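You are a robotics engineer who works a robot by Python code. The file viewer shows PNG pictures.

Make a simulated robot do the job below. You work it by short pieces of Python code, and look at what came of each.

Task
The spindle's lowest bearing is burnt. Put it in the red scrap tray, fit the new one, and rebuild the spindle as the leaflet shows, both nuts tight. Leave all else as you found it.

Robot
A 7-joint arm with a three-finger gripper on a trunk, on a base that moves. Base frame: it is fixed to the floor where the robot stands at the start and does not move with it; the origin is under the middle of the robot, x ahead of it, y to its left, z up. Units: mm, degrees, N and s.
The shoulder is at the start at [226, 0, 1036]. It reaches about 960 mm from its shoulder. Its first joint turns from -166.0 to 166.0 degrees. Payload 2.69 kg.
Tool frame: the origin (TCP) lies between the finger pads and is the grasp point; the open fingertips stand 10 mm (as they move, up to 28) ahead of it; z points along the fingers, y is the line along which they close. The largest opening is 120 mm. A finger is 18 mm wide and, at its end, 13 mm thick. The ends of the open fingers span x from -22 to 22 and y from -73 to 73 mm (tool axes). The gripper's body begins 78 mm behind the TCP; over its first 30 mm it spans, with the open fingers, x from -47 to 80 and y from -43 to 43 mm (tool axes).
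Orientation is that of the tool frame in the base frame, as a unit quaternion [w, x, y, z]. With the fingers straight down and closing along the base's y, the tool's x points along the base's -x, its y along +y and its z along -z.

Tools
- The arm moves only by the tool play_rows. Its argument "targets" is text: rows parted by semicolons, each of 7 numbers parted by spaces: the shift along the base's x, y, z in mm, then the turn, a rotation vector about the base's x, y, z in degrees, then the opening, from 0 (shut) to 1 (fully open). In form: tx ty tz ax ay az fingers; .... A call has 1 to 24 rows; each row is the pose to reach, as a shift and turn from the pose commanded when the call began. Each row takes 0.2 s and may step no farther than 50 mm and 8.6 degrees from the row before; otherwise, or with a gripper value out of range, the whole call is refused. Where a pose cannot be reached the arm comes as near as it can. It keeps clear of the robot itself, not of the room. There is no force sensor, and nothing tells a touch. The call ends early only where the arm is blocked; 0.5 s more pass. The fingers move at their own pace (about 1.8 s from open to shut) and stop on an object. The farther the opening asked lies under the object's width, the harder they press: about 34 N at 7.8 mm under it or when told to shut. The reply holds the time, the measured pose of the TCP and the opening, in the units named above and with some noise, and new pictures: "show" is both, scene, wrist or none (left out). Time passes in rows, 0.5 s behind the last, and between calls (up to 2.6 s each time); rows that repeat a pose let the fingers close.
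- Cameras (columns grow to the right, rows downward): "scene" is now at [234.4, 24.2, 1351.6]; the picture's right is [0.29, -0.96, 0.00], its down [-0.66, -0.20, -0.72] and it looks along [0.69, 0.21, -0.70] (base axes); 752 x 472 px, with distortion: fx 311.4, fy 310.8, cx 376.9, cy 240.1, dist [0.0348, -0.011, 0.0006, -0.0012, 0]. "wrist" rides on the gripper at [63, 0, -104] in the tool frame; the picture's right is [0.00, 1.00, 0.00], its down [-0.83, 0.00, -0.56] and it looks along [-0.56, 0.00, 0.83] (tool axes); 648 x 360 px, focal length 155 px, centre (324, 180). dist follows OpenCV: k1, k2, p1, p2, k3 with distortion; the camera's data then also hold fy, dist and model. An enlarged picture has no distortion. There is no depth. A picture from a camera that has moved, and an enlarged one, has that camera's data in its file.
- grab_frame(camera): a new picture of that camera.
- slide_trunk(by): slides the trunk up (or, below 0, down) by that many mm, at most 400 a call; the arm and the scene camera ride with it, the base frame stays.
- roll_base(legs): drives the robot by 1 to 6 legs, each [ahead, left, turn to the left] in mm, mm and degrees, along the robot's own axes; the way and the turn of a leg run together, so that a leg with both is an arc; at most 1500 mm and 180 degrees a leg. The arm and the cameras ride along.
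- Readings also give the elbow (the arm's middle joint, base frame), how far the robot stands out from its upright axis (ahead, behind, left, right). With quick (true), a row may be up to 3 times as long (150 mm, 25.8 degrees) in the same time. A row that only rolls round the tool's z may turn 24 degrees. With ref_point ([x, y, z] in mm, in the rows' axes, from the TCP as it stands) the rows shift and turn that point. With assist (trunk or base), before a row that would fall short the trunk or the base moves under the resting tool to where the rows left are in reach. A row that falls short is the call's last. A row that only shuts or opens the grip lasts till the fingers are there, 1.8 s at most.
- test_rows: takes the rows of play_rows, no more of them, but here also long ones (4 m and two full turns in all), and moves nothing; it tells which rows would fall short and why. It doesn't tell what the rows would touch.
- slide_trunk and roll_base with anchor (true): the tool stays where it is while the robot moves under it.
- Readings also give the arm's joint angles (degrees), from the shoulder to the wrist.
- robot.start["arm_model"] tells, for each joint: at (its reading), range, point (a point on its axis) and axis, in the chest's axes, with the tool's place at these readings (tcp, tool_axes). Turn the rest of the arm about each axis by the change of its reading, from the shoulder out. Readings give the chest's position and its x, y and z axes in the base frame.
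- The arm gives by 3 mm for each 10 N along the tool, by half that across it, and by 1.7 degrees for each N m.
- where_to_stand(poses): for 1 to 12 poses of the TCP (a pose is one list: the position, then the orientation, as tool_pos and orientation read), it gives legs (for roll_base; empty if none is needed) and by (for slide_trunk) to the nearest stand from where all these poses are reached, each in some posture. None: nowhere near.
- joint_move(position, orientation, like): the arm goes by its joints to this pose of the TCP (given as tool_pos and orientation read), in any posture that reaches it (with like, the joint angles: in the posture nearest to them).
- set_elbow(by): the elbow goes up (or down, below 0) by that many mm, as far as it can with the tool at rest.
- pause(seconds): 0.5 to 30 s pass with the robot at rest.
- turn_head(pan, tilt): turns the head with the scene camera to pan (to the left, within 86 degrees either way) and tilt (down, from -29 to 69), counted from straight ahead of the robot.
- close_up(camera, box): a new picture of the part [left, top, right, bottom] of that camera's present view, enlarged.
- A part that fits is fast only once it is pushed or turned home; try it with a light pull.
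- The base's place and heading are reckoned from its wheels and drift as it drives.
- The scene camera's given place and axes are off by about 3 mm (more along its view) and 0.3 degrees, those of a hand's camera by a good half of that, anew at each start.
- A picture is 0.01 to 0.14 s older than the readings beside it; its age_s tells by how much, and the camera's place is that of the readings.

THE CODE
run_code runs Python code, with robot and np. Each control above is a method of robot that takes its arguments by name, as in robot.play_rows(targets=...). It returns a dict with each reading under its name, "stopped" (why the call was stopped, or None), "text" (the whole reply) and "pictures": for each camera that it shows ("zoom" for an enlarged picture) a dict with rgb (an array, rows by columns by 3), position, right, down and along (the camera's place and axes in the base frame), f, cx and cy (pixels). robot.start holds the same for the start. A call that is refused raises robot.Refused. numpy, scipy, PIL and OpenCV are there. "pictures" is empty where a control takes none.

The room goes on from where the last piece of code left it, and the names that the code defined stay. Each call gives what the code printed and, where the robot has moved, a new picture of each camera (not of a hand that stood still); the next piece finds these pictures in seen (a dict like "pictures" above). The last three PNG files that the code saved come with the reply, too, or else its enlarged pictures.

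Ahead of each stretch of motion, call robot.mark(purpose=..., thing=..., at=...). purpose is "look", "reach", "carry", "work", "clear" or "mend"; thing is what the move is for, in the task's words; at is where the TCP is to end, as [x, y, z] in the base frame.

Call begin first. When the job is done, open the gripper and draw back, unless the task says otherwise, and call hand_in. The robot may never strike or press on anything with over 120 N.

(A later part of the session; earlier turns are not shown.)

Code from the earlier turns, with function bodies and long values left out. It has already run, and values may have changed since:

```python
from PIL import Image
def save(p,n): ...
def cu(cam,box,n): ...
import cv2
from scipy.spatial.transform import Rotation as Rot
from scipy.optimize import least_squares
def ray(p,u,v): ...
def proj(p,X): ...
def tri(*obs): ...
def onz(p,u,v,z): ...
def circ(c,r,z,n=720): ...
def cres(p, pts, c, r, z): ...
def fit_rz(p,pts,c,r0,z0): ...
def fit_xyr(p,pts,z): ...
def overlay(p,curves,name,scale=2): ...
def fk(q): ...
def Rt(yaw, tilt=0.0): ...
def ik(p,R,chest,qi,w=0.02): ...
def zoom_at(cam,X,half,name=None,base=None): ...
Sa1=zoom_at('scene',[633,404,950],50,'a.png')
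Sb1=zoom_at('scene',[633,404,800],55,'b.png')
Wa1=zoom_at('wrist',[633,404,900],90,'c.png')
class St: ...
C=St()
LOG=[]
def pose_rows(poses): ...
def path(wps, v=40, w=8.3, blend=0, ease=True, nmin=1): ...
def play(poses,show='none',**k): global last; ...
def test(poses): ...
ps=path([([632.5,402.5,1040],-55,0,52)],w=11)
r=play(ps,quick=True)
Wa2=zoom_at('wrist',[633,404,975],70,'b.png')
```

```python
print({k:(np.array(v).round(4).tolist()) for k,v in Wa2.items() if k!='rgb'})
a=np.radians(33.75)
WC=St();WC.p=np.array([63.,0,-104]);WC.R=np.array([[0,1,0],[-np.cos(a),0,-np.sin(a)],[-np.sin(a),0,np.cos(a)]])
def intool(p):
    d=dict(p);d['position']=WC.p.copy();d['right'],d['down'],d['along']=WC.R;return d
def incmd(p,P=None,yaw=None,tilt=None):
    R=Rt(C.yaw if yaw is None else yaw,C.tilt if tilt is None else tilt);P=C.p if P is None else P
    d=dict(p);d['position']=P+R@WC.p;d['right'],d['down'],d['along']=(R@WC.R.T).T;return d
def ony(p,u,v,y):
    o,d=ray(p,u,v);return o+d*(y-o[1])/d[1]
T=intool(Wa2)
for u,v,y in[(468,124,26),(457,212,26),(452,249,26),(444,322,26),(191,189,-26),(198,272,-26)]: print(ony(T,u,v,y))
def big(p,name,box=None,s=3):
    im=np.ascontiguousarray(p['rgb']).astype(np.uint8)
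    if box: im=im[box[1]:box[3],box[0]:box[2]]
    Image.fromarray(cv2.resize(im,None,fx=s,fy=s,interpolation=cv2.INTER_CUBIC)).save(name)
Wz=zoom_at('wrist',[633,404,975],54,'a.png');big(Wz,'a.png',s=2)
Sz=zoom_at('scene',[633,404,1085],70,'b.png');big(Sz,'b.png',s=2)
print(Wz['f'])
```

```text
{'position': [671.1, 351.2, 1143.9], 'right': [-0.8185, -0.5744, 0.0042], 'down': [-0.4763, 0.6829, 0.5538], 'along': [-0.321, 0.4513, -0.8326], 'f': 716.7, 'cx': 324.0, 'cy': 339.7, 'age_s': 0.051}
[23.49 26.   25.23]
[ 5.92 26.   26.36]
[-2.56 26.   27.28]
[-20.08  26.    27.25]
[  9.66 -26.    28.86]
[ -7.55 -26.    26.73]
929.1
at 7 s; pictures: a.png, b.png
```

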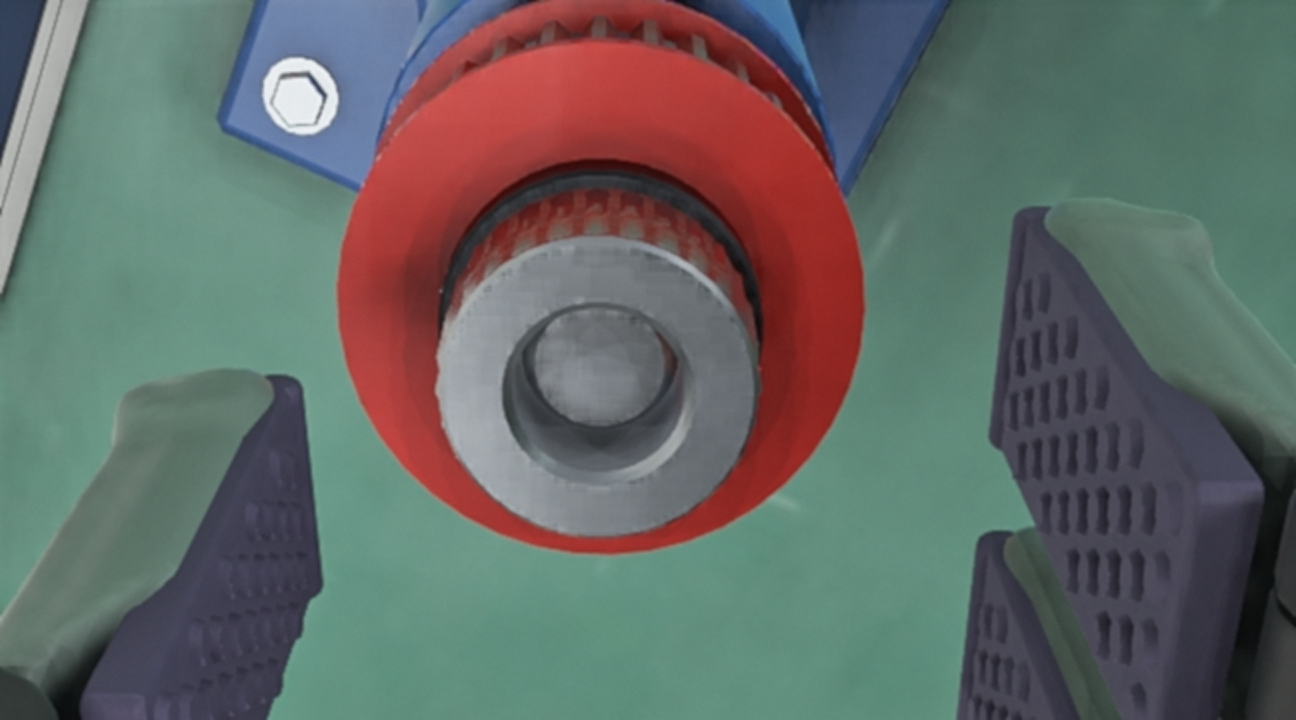

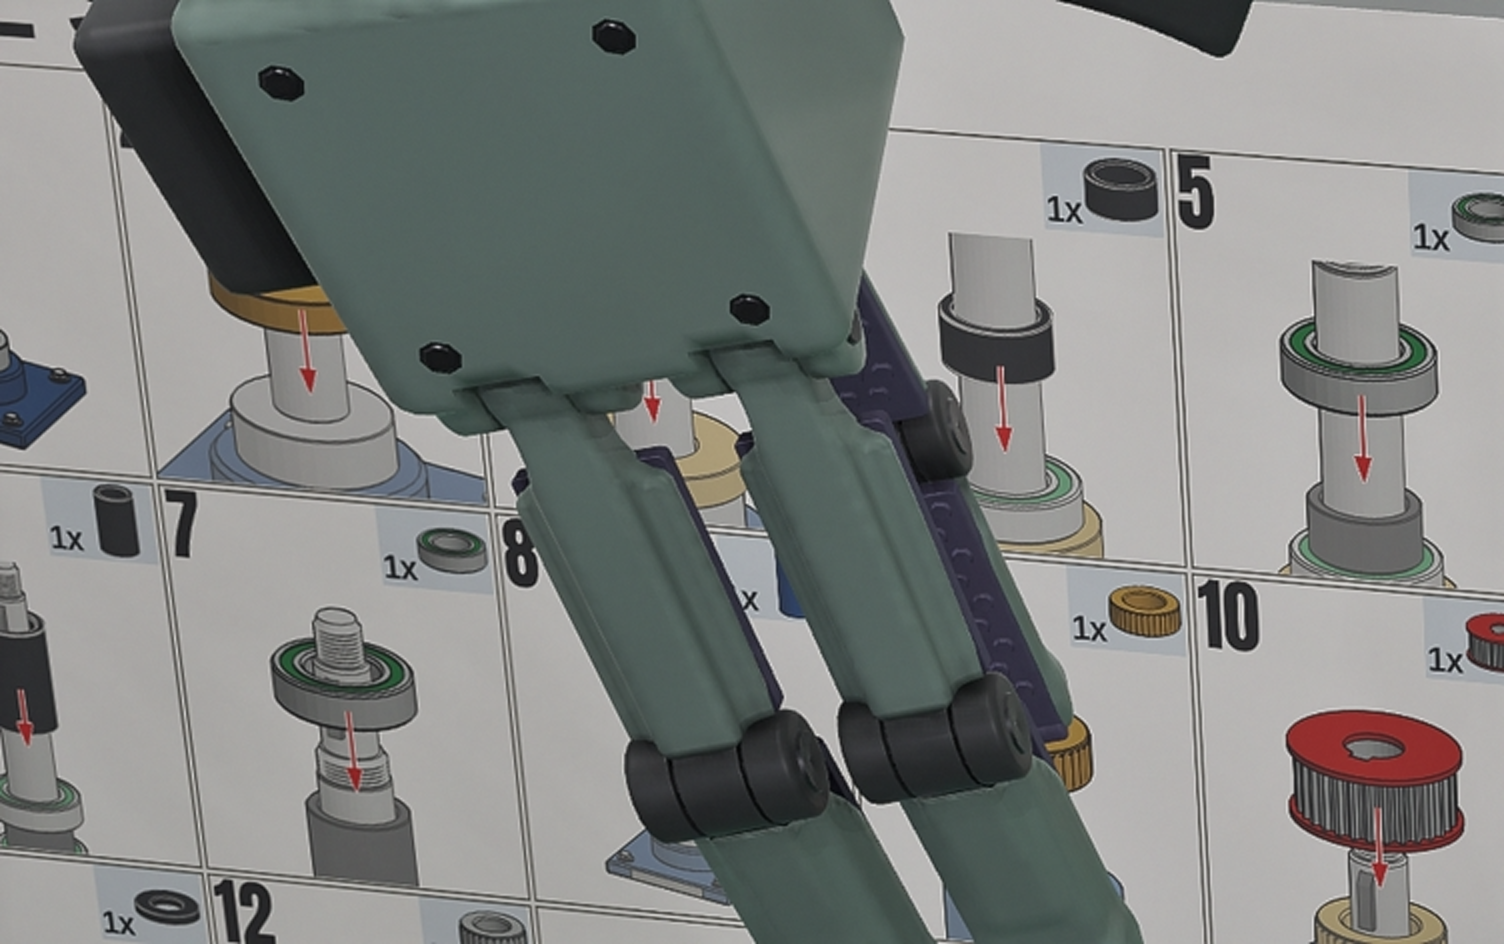

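```python
from scipy.ndimage import map_coordinates,gaussian_filter,gaussian_filter1d
def basis(n):
    n=np.array(n,float);n/=np.linalg.norm(n);e=np.array([1.,0,0]);e=e-n*(e@n);e/=np.linalg.norm(e);return e,np.cross(n,e),n
def c3(c,r,ang,n=(0,0,1)):
    e1,e2,_=basis(n);a=np.radians(ang)[:,None];return np.array(c,float)+r*(np.cos(a)*e1+np.sin(a)*e2)
def chan(p,mode):
    im=np.asarray(p['rgb']).astype(float)
    if mode=='rgb': return im
    R_,G,B=im[...,0],im[...,1],im[...,2]
    if mode=='red': return (R_-G)[...,None]
    if mode=='blue': return (B-(R_+G)/2)[...,None]
    if mode=='green': return (G-(R_+B)/2)[...,None]
    if mode=='gray': return ((R_+G+B)/3)[...,None]
def edges(p,c,r,ang,k=6,mode='rgb',sign=0,n=(0,0,1),thr=2.0):
    im=gaussian_filter(chan(p,mode),(0.8,0.8,0))
    q=proj(p,c3(c,r,ang,n));t=proj(p,c3(c,r,ang+0.5,n))-q;t/=np.linalg.norm(t,axis=1)[:,None]
    nr=np.stack([t[:,1],-t[:,0]],1);nr*=np.sign(((q-proj(p,c))*nr).sum(1))[:,None]
    s=np.arange(-k-1,k+1.01,0.25);out=[]
    for qi,ni,ti in zip(q,nr,t):
        pr=0
        for o in(-1.5,0,1.5):
            P=qi+s[:,None]*ni+o*ti
            pr=pr+np.stack([map_coordinates(im[...,ch],[P[:,1],P[:,0]],order=1,mode='nearest') for ch in range(im.shape[2])],1)/3
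        g=np.gradient(gaussian_filter1d(pr,2,axis=0),0.25,axis=0)
        g=np.linalg.norm(g,axis=1) if sign==0 else sign*g[:,0]
        j=np.argmax(g[4:-4])+4
        if g[j]>thr and 4<j<len(s)-5 and 2<qi[0]<im.shape[1]-3 and 2<qi[1]<im.shape[0]-3: out.append(qi+s[j]*ni)
    return np.array(out).reshape(-1,2)
def rays(p,pts):
    pts=np.array(pts,float)
    d=((pts[:,0]-p['cx'])/p['f'])[:,None]*np.array(p['right'])+((pts[:,1]-p['cy'])/p['f'])[:,None]*np.array(p['down'])+np.array(p['along'])
    return np.array(p['position'],float),d
def res3(p,pts,c,r,n=(0,0,1)):
    o,d=rays(p,pts);n=np.array(n,float)/np.linalg.norm(n);c=np.array(c,float)
    X=o+d*(((c-o)@n)/(d@n))[:,None];v=X-c;rr=np.linalg.norm(v,axis=1)
    e=v/rr[:,None];dn=d/np.linalg.norm(d,axis=1)[:,None]
    w=np.abs(dn@n)/np.sqrt((dn@n)**2+((dn*e).sum(1))**2)
    return (rr-r)*w
def A(*rs,step=3): return np.concatenate([np.arange(a,b,step) for a,b in rs]).astype(float)
def fitc(p,c,r,ang,free='xyr',mode='rgb',sign=0,n=(0,0,1),ks=(10,4,2.5),name=None,thr=2.0,quiet=False):
    par=dict(x=c[0],y=c[1],z=c[2],r=r)
    for k in ks:
        pts=edges(p,[par['x'],par['y'],par['z']],par['r'],ang,k,mode,sign,n,thr)
        def f(x):
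            d=dict(par);d.update(zip(free,x));return res3(p,pts,[d['x'],d['y'],d['z']],d['r'],n)
        s=least_squares(f,[par[a] for a in free],loss='cauchy',f_scale=0.2);par.update(zip(free,s.x))
    c=np.array([par['x'],par['y'],par['z']])
    if not quiet: print('fit',c,'r %.2f'%par['r'],'n',len(pts),'med %.3f'%np.median(np.abs(s.fun)))
    if name: show(p,[c3(c,par['r'],A((0,360),step=2),n)],name,pts)
    return c,par['r'],pts
def show(p,curves,name,pts=None,scale=2):
    im=cv2.resize(np.ascontiguousarray(p['rgb']).astype(np.uint8),None,fx=scale,fy=scale,interpolation=cv2.INTER_CUBIC)
    for Cv in curves:
        for u,v in proj(p,Cv): cv2.circle(im,(int(round((u+.5)*scale-.5)),int(round((v+.5)*scale-.5))),1,(255,255,0),-1)
    if pts is not None:
        for u,v in pts: cv2.circle(im,(int(round((u+.5)*scale-.5)),int(round((v+.5)*scale-.5))),1,(0,255,255),-1)
    Image.fromarray(im).save(name)
WC.p=np.array([61.6,0.2,-104])
Wc=incmd(Wz)
c0=onz(Wc,300,148,958.5);print(c0)
fw=fitc(Wc,c0,27.5,A((-15,265)),'xyr','red',-1,ks=(14,5,2.5),name='a.png')
fs=fitc(Sa1,onz(Sa1,362,197,958.5),27.5,A((-70,10),(110,150)),'xyr','red',-1,ks=(10,4),name='b.png')
print('nut',tri((Wc,299,195),(Sa1,330,136)))
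print('nut in wrist',onz(Wc,299,195,979.5))
print('bolt BR',tri((Wc,149,50),(Sb1,587,158)))
```

```text
[634.03 408.55 958.5 ]
fit [632.73 410.48 958.5 ] r 27.19 n 91 med 0.051
fit [635.93 405.15 958.5 ] r 27.56 n 41 med 0.042
nut (array([634.56, 407.3 , 979.79]), [2.62, 2.62])
nut in wrist [632.9  409.75 979.5 ]
bolt BR (array([690.  , 428.53, 757.83]), [45.24, 45.24])
at 7 s; pictures: a.png, b.png
```

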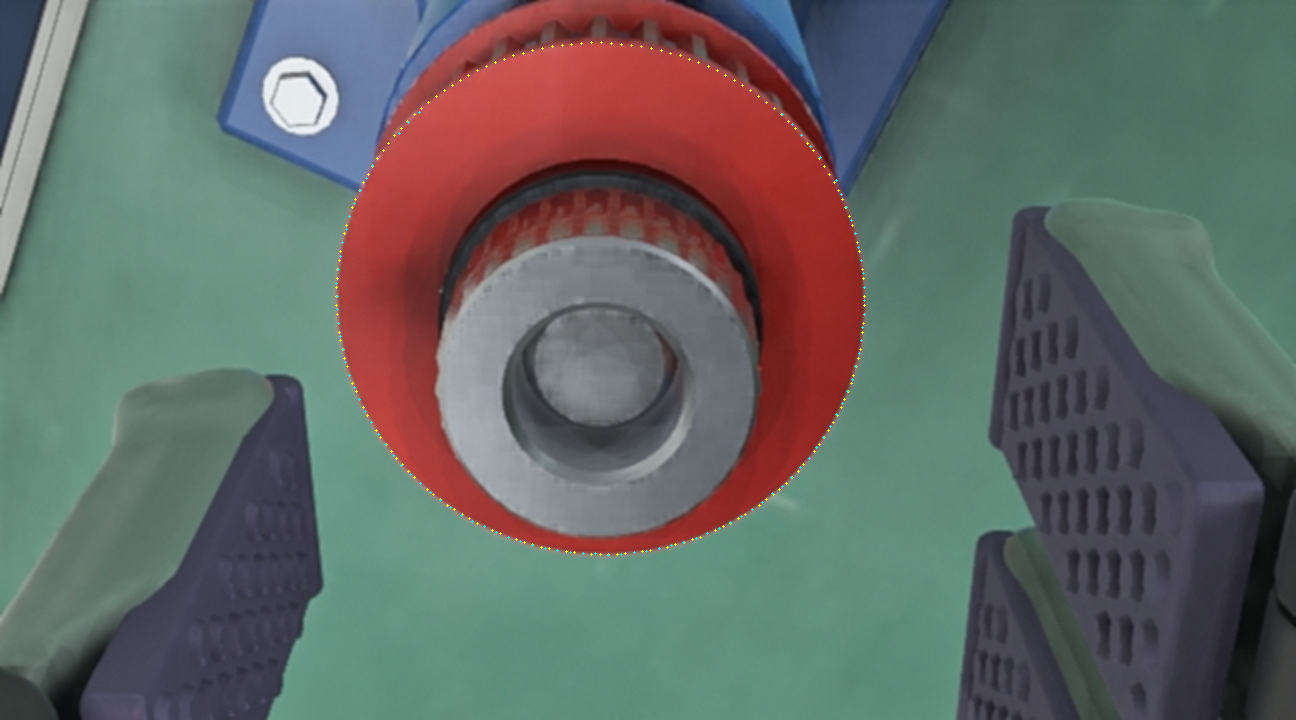

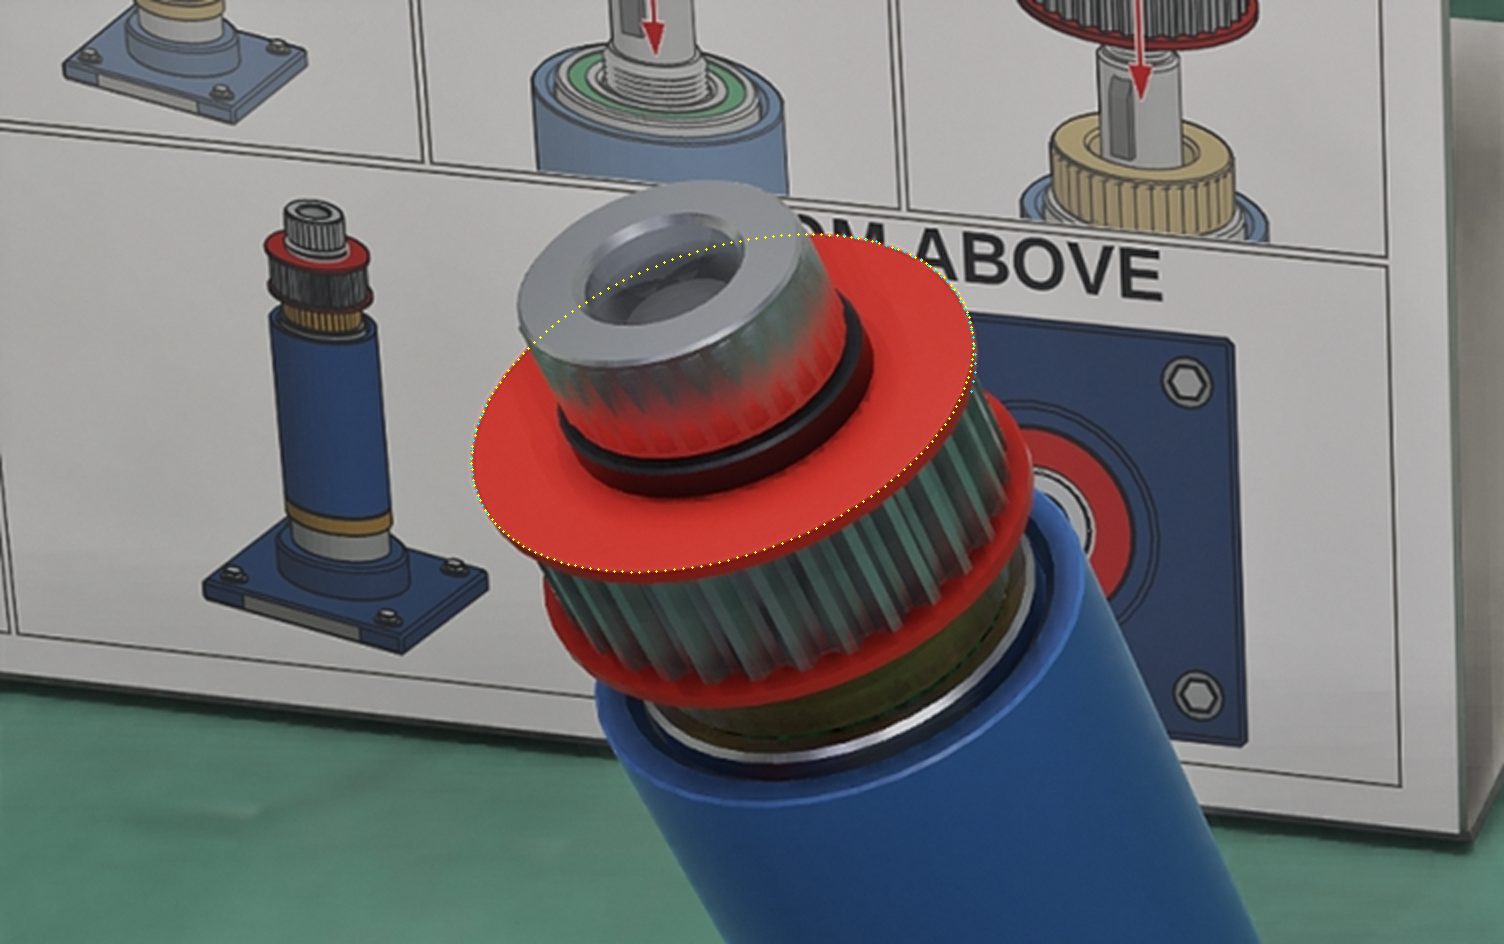

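```python
def toolpts(P,p=None,yaw=None,tilt=None):
    return (C.p if p is None else p)+np.atleast_2d(P)@Rt(C.yaw if yaw is None else yaw,C.tilt if tilt is None else tilt).T
def seg(a,b,n=15): return np.linspace(a,b,n)
def finger_lines(g,tip=27):
    L=[]
    for x0,x1,s in[(4,22,1),(-22,-4,1),(-9,9,-1)]:
        for y in(s*g/2,s*(g/2+13)):
            L+=[seg([x0,y,tip],[x1,y,tip]),seg([x0,y,tip],[x0,y,tip-30]),seg([x1,y,tip],[x1,y,tip-30])]
    return np.vstack(L)
Sz2=zoom_at('scene',[633,404,1020],52,'a.png')
show(Sz2,[toolpts(finger_lines(52))],'a.png')
Wk=cu('wrist',[240,120,420,220],'b.png');show(intool(Wk),[finger_lines(52)],'b.png')
```

```text
at 7 s; pictures: a.png, b.png
```

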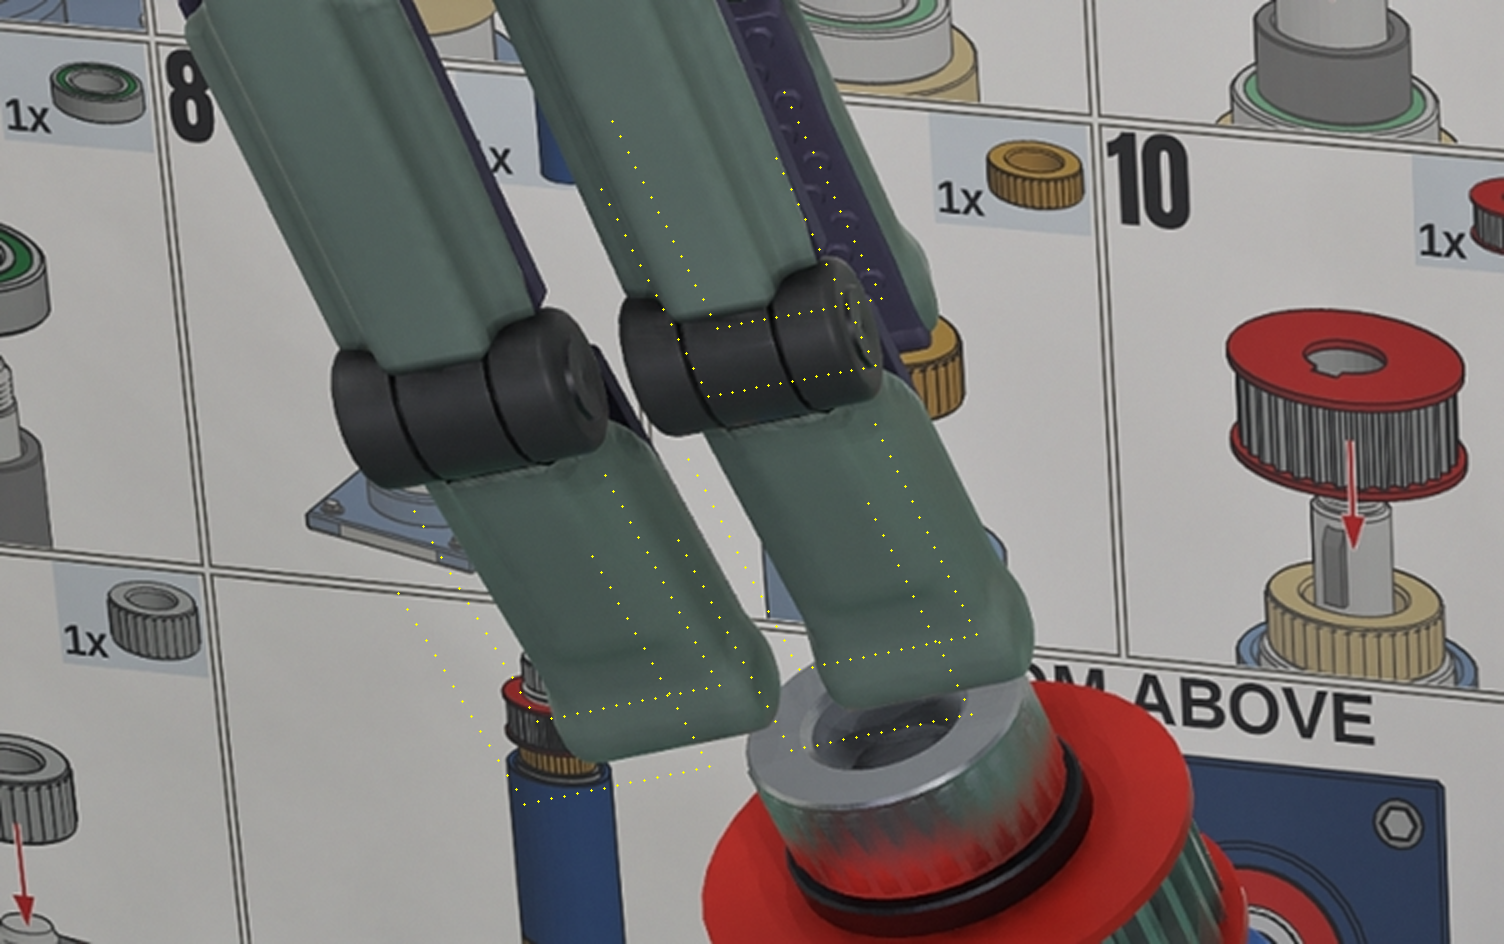

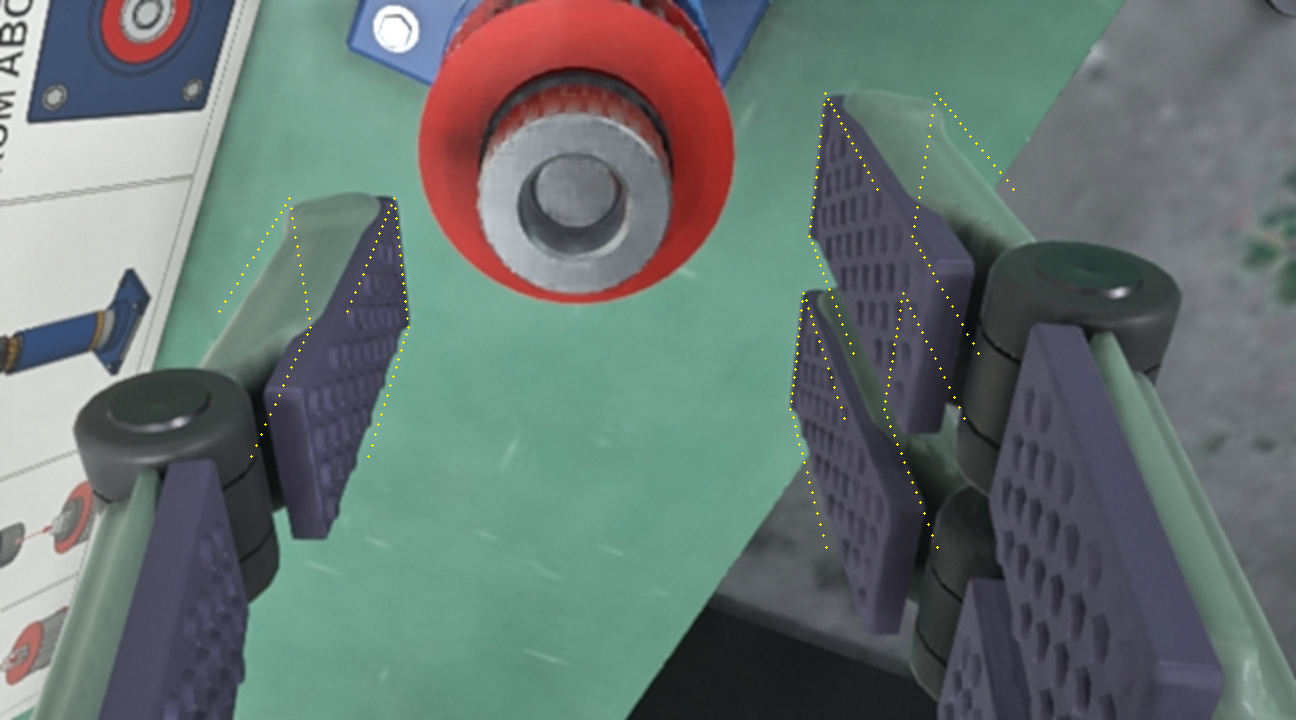

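```python
W_a=dict(Wc); pts_a=fw[2]
ps=path([([632.5,410.3,1022],-60,0,48),([632.5,410.3,997],-62,0,44)],v=15,blend=0.7)
r=play(ps)
def wzoom(X,half=54,name=None):
    b=incmd(dict(f=154.85,cx=324,cy=180,rgb=np.zeros((360,648,3))))
    return incmd(zoom_at('wrist',X,half,name,base=b))
W_b=wzoom([632.5,410.3,970],70)
fb=fitc(W_b,[632.5,410.3,956],27.5,A((-60,0),(60,180),(250,300)),'xyr','red',-1,ks=(14,5,2.5),name='a.png')
for z in(950,953,956,959):
    out=[]
    for p,pts in((W_a,pts_a),(W_b,fb[2])):
        s=least_squares(lambda x:res3(p,pts,[x[0],x[1],z],x[2]),[632,410,27],loss='cauchy',f_scale=.2);out.append(s.x)
    print(z,out)
Sz3=zoom_at('scene',[635,405,975],52,'b.png')
```

```text
t 8.3 cmd [632.5 410.3 997. ] -62.0 0.0 dpos [ 2.1  0.5 -0.7] drot [0.06 0.1  0.15] gap 44.0 q [-3.1, 115.7, -84.0, 94.8, -63.8, 93.2, 161.9] chest z 1037.0
fit [632.11 410.39 956.  ] r 27.53 n 75 med 0.111
950 [array([631.13, 413.16,  28.44]), array([630.91, 412.65,  28.67])]
953 [array([631.7 , 412.22,  28.  ]), array([631.51, 411.52,  28.1 ])]
956 [array([632.26, 411.27,  27.56]), array([632.11, 410.39,  27.53])]
959 [array([632.83, 410.32,  27.12]), array([632.71, 409.26,  26.96])]
at 8 s; pictures: scene, wrist, a.png, b.png
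```

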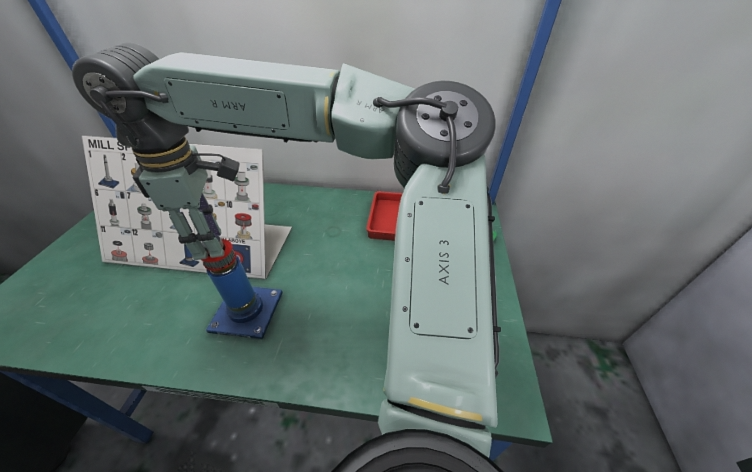

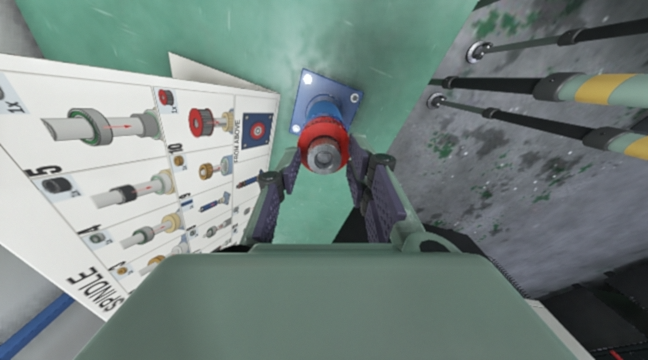

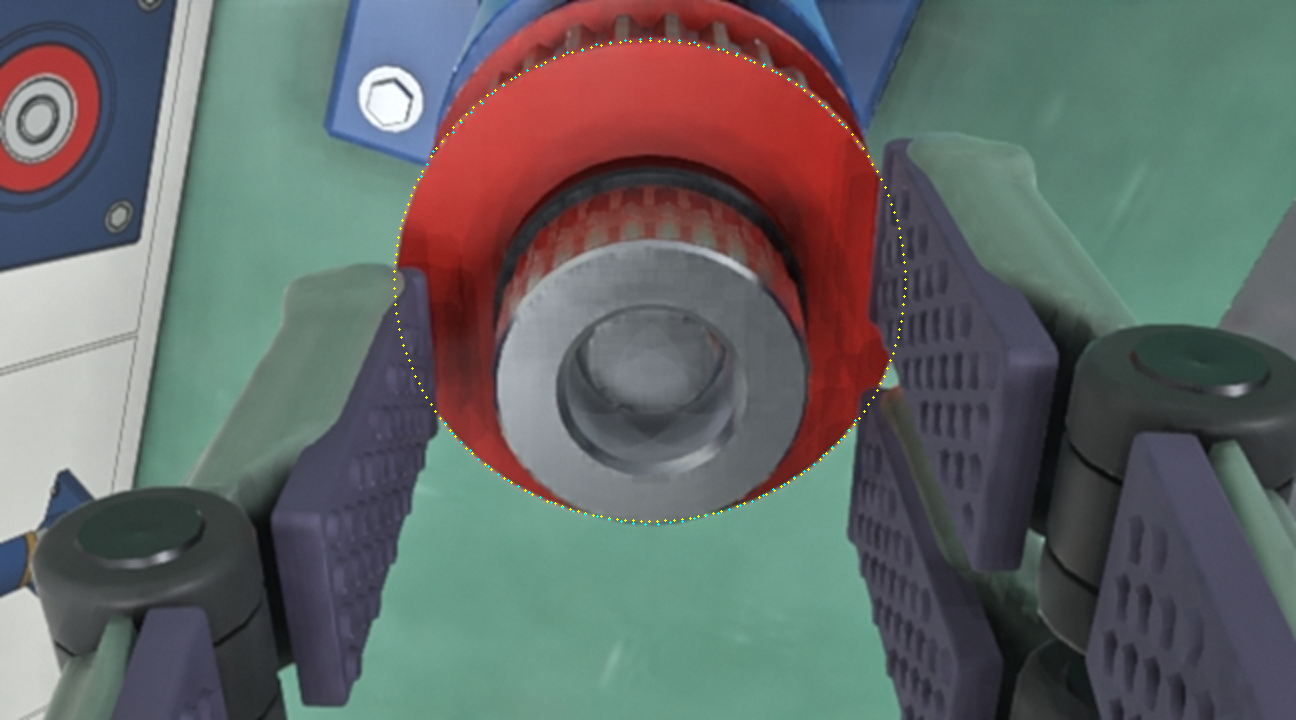

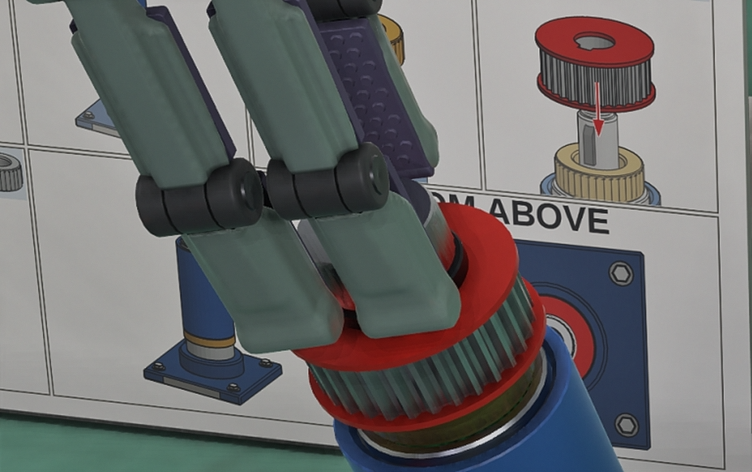

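```python
AXS=np.array([632.1,410.5])
def P(z,xy=None): return np.r_[AXS if xy is None else xy,z]
fn=fitc(W_b,P(977),15,A((0,360)),'zr',ks=(8,3))
fn=fitc(W_b,P(977),15,A((0,360)),'xyr',ks=(8,3))
r=play([(P(993),-64,0,40),(P(991.5),-65,0,34),(P(991.5),-65,0,0)])
W_c=wzoom(P(970),70,'a.png')
Sz4=zoom_at('scene',[635,405,975],52,'b.png')
fb=fitc(W_c,P(956),27.53,A((-100,-20)),'xy','red',-1,ks=(8,4,2.5))
fn=fitc(W_c,P(977),15,A((0,360)),'xyr',ks=(8,3),name='a.png')
```

```text
fit [632.1 410.5 976.8] r 15.05 n 117 med 0.128
fit [632.2  410.46 977.  ] r 15.03 n 115 med 0.113
t 9.7 cmd [632.1 410.5 991.5] -65 0 dpos [ 0.9  1.1 -1.2] drot [0.16 0.04 0.07] gap 30.2 q [-3.0, 115.8, -84.7, 95.3, -63.7, 92.4, 165.0] chest z 1036.9
fit [631.77 410.5  956.  ] r 27.53 n 27 med 0.088
fit [631.91 410.44 977.  ] r 15.09 n 114 med 0.060
at 10 s; pictures: scene, wrist, b.png, a.png
```

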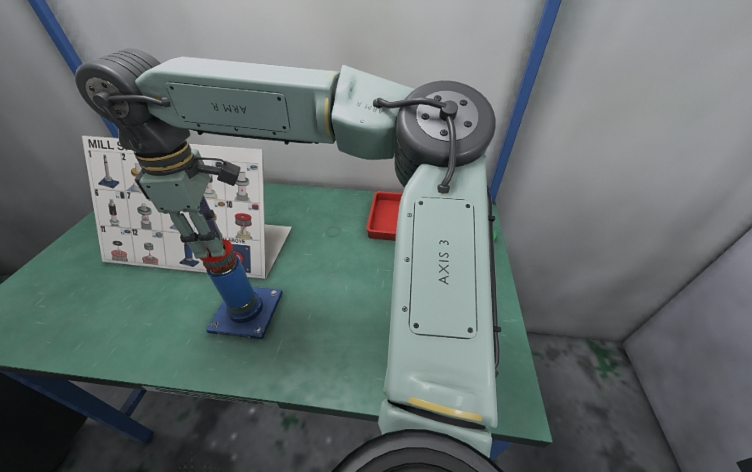

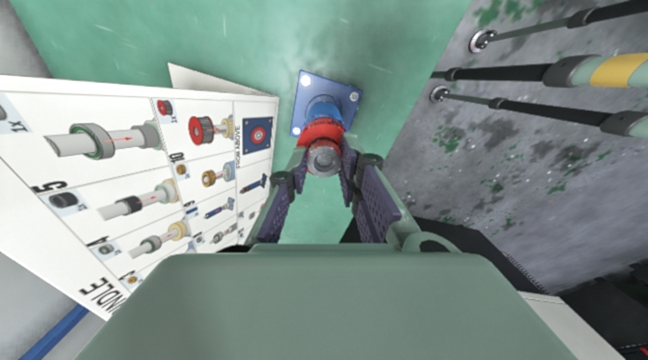

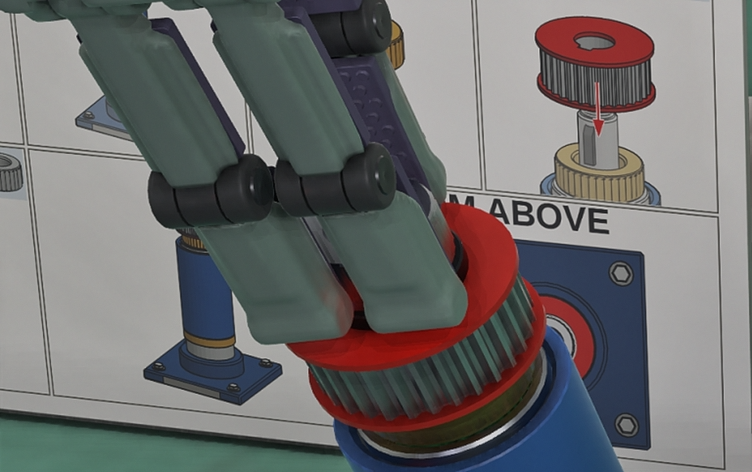

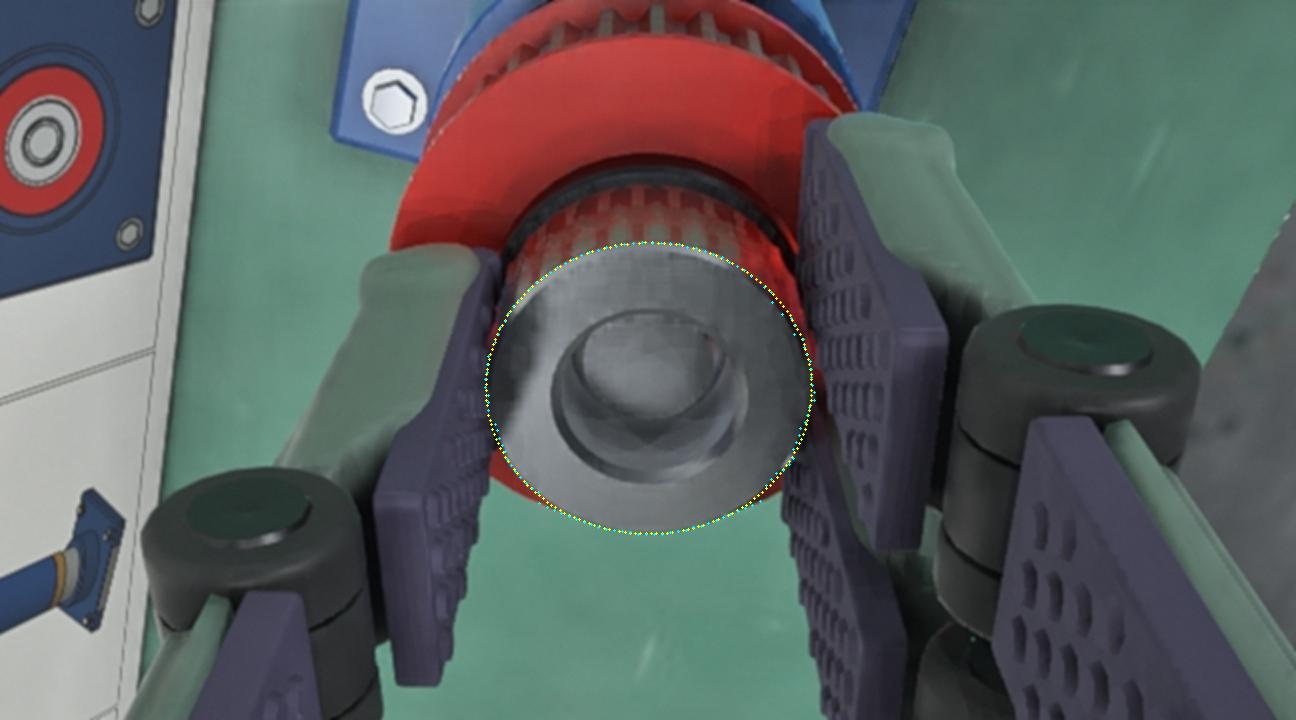

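```python
robot.mark(purpose='work',thing='top nut',at=P(993.5).tolist())
def stroke(y1,z1,g=0,step=20,slow=(5,10),slow_end=(10,),xy=None):
    y0=C.yaw;z0=C.p[2];tot=abs(y1-y0);s=np.sign(y1-y0)
    mid=tot-sum(slow)-sum(slow_end);n=int(np.ceil(mid/step))
    d=np.cumsum(list(slow)+[mid/n]*n+list(slow_end))
    return [(P(z0+(z1-z0)*x/tot,xy),y0+s*x,0,g) for x in d]
ps=stroke(260,993.5)
try: r=play(ps)
except robot.Refused as e:
    print('refused',e); r=play(ps,quick=True)
W_d=wzoom(P(970),70,'a.png')
Sz5=zoom_at('scene',[635,405,975],52,'b.png')
print(r['text'])
```

```text
t 13.7 cmd [632.1 410.5 993.5] 260.0 0 dpos [ 1.   0.4 -0.5] drot [-0.   -0.    0.02] gap 30.2 q [-5.6, 103.5, -74.0, 95.2, -74.6, 104.3, -155.4] chest z 1038.5
time_s: 13.7
tool_pos: [633.1, 410.9, 993.0]
orientation: [0.0, -0.643, 0.766, 0.0]
finger_gap: 30.2
joint angles: [-5.6, 103.5, -74.0, 95.2, -74.6, 104.3, -155.4]
elbow: [685.8, 67.6, 1132.8]
joints allow a turn about the tool's z of: [330.0, -10.0]
trunk travel left (down, up): [-613.0, 0.0]
robot x, y, heading: [117.3, -1.3, 0.2]
stands out: [634.0, 306.0, 461.0, 306.0]
chest position: [245.7, -0.1, 1038.5]
chest axes: [[1.0, -0.0002, -0.0001], [0.0002, 1.0, 0.0], [0.0001, 0.0, 1.0]]
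head pan, tilt: [17.1, 44.1]
at 14 s; pictures: scene, wrist, a.png, b.png
```

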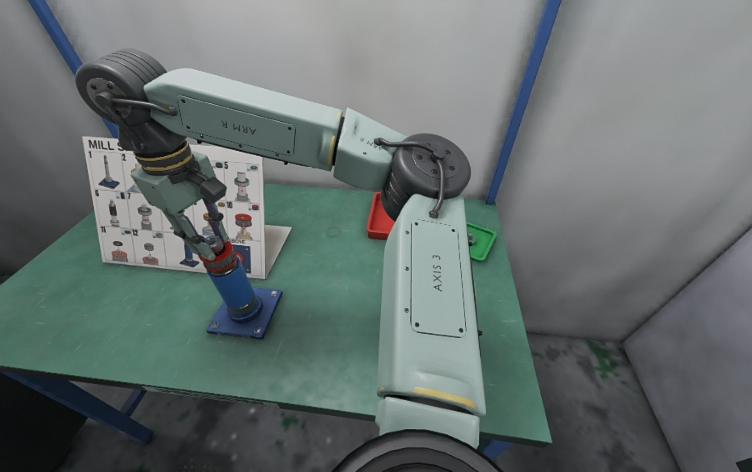

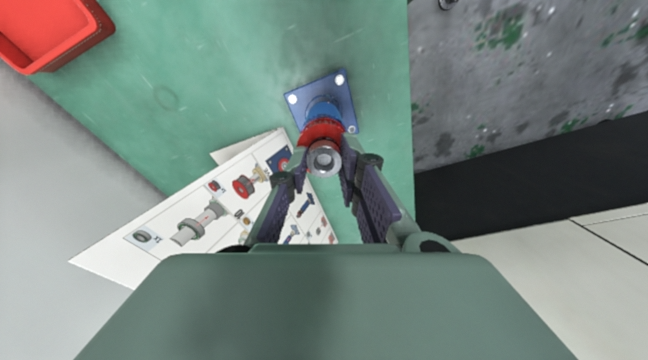

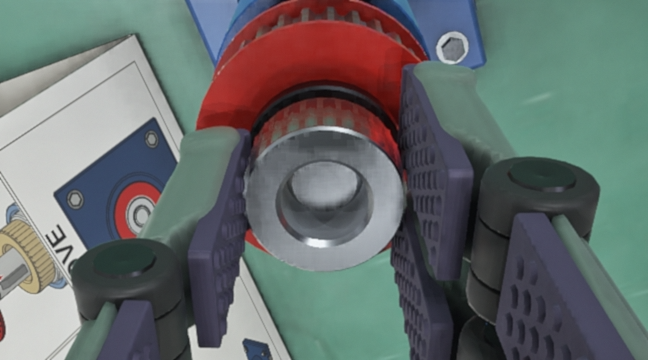

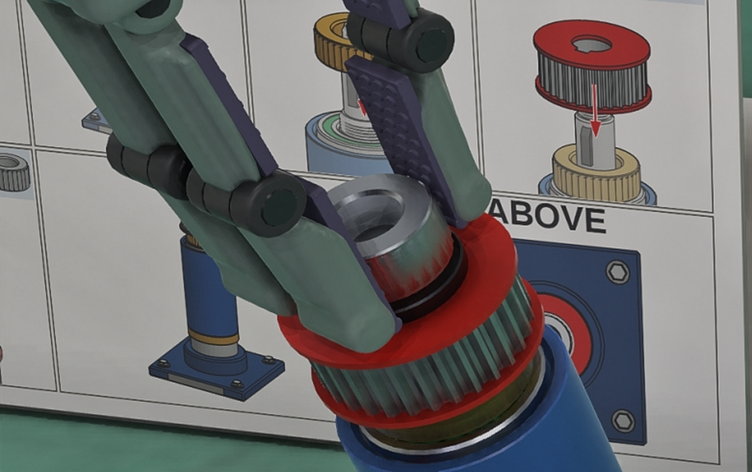

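```python
def sreg(p,c,r,ang,mode,sign,ks=(12,5,2.5),name=None,quiet=True):
    # shift the scene camera (across its view) so that a known fixed circle fits
    d=dict(p);d['position']=np.array(p['position'],float)+SOFF
    for k in ks:
        pts=edges(d,c,r,ang,k,mode,sign)
        v=np.array(c)-d['position'];v/=np.linalg.norm(v);e1=np.cross(v,[0,0,1]);e1/=np.linalg.norm(e1);e2=np.cross(v,e1)
        def f(x):
            e=dict(d);e['position']=d['position']+x[0]*e1+x[1]*e2;return res3(e,pts,c,r)
        s=least_squares(f,[0,0],loss='cauchy',f_scale=.2);d['position']=d['position']+s.x[0]*e1+s.x[1]*e2
    if not quiet: print('reg',d['position']-p['position'],len(pts),np.median(np.abs(s.fun)).round(3))
    if name: show(d,[c3(c,r,A((0,360)))],name,pts)
    return d
SOFF=np.array([632.1-635.93,410.5-405.15,-2.5])
R1=sreg(Sa1,P(956),27.53,A((-70,10),(110,150)),'red',-1,quiet=False)
n0=fitc(R1,P(977),15,A((0,360)),'zr',ks=(6,3))
R5=sreg(Sz5,P(956),27.53,A((-140,-35)),'red',-1,quiet=False,ks=(8,4,2.5))
n1=fitc(R5,P(979),15,A((-110,70)),'z',ks=(8,3),name='a.png')
fb=fitc(W_d,P(956),27.53,A((220,310)),'xy','red',-1,ks=(8,4,2.5))
fn=fitc(W_d,P(979),15.05,A((0,360)),'xyz',ks=(8,3))
fn=fitc(W_c,P(977),15.05,A((0,360)),'xyz',ks=(8,3))
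```

```text
reg [-3.85  5.32 -2.54] 38 0.044
fit [632.1  410.5  976.55] r 15.30 n 113 med 0.045
reg [-3.08  5.81 -1.52] 35 0.047
fit [632.1  410.5  980.07] r 15.00 n 60 med 0.213
fit [631.94 410.9  956.  ] r 27.53 n 30 med 0.111
fit [632.24 412.2  976.52] r 15.05 n 115 med 0.110
fit [631.98 410.29 977.31] r 15.05 n 113 med 0.056
at 14 s; pictures: a.png
```

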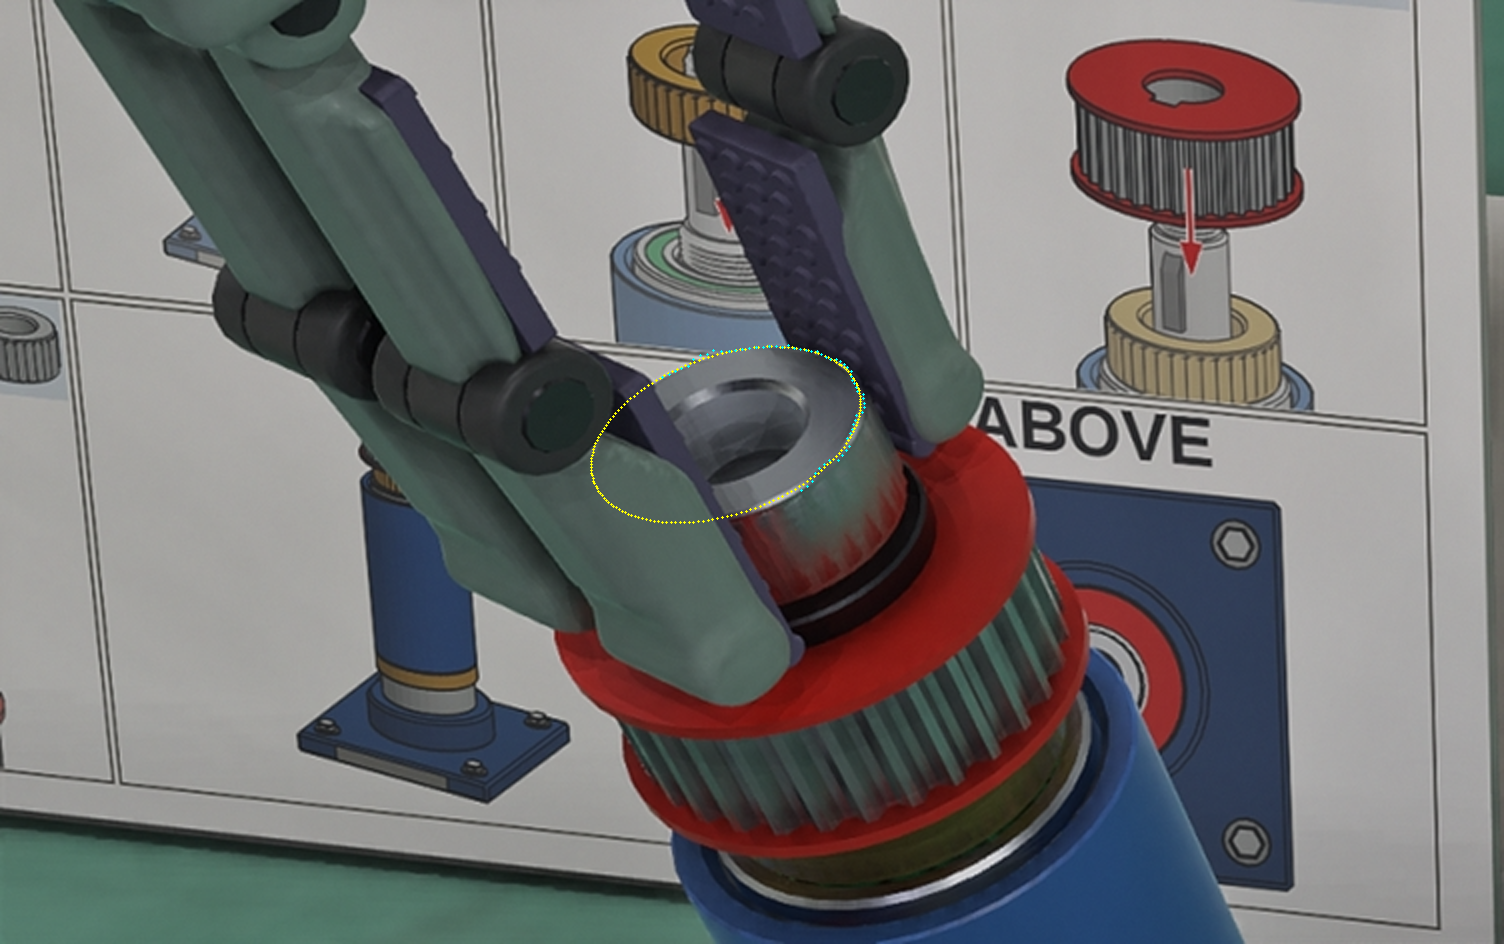

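```python
n1=fitc(R5,P(979),15.3,A((-10,70)),'z',ks=(8,3));n0=fitc(R1,P(977),15.3,A((-10,70)),'z',ks=(8,3))
def rewind(y1,z1,gopen):
    ps=[(C.p.copy(),C.yaw,0,gopen)]+stroke(y1,z1,g=gopen,step=23.5,slow=(12,),slow_end=(12,))
    ps.append((P(z1),y1,0,0));return ps
r=play(rewind(-65,994.2,42))
W_e=wzoom(P(970),70)
fb=fitc(W_e,P(956),27.53,A((-100,-20)),'xy','red',-1,ks=(8,4,2.5))
ps=stroke(260,996.9,slow=(10,));
r=play(ps+[(P(999),260,0,0)])
W_f=wzoom(P(970),70,'b.png')
fb=fitc(W_f,P(956),27.53,A((220,310)),'xy','red',-1,ks=(8,4,2.5))
Sz6=zoom_at('scene',[635,405,975],52)
R6=sreg(Sz6,P(956),27.53,A((-140,-35)),'red',-1,quiet=False,ks=(8,4,2.5))
n1=fitc(R6,P(982.5),15.3,A((-10,70)),'z',ks=(10,3),name='a.png')
```

```text
fit [632.1  410.5  979.74] r 15.30 n 26 med 0.068
fit [632.1  410.5  976.55] r 15.30 n 26 med 0.041
t 18.5 cmd [632.1 410.5 994.2] -65 0 dpos [ 1.1  0.4 -0.2] drot [ 0.29 -0.18 -0.25] gap 30.2 q [-3.3, 114.1, -82.9, 95.3, -65.5, 94.2, 166.2] chest z 1035.8
fit [631.54 410.28 956.  ] r 27.53 n 27 med 0.091
t 22.5 cmd [632.1 410.5 999. ] 260 0 dpos [ 1.3 -0.1 -2.9] drot [-0.16  0.01 -0.23] gap 30.2 q [-5.3, 105.5, -75.1, 94.7, -72.9, 103.2, -155.8] chest z 1034.4
fit [631.72 411.34 956.  ] r 27.53 n 30 med 0.092
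reg [-2.97  5.95 -1.29] 35 0.029
fit [632.1  410.5  981.14] r 15.30 n 27 med 0.027
at 23 s; pictures: scene, wrist, b.png, a.png
```

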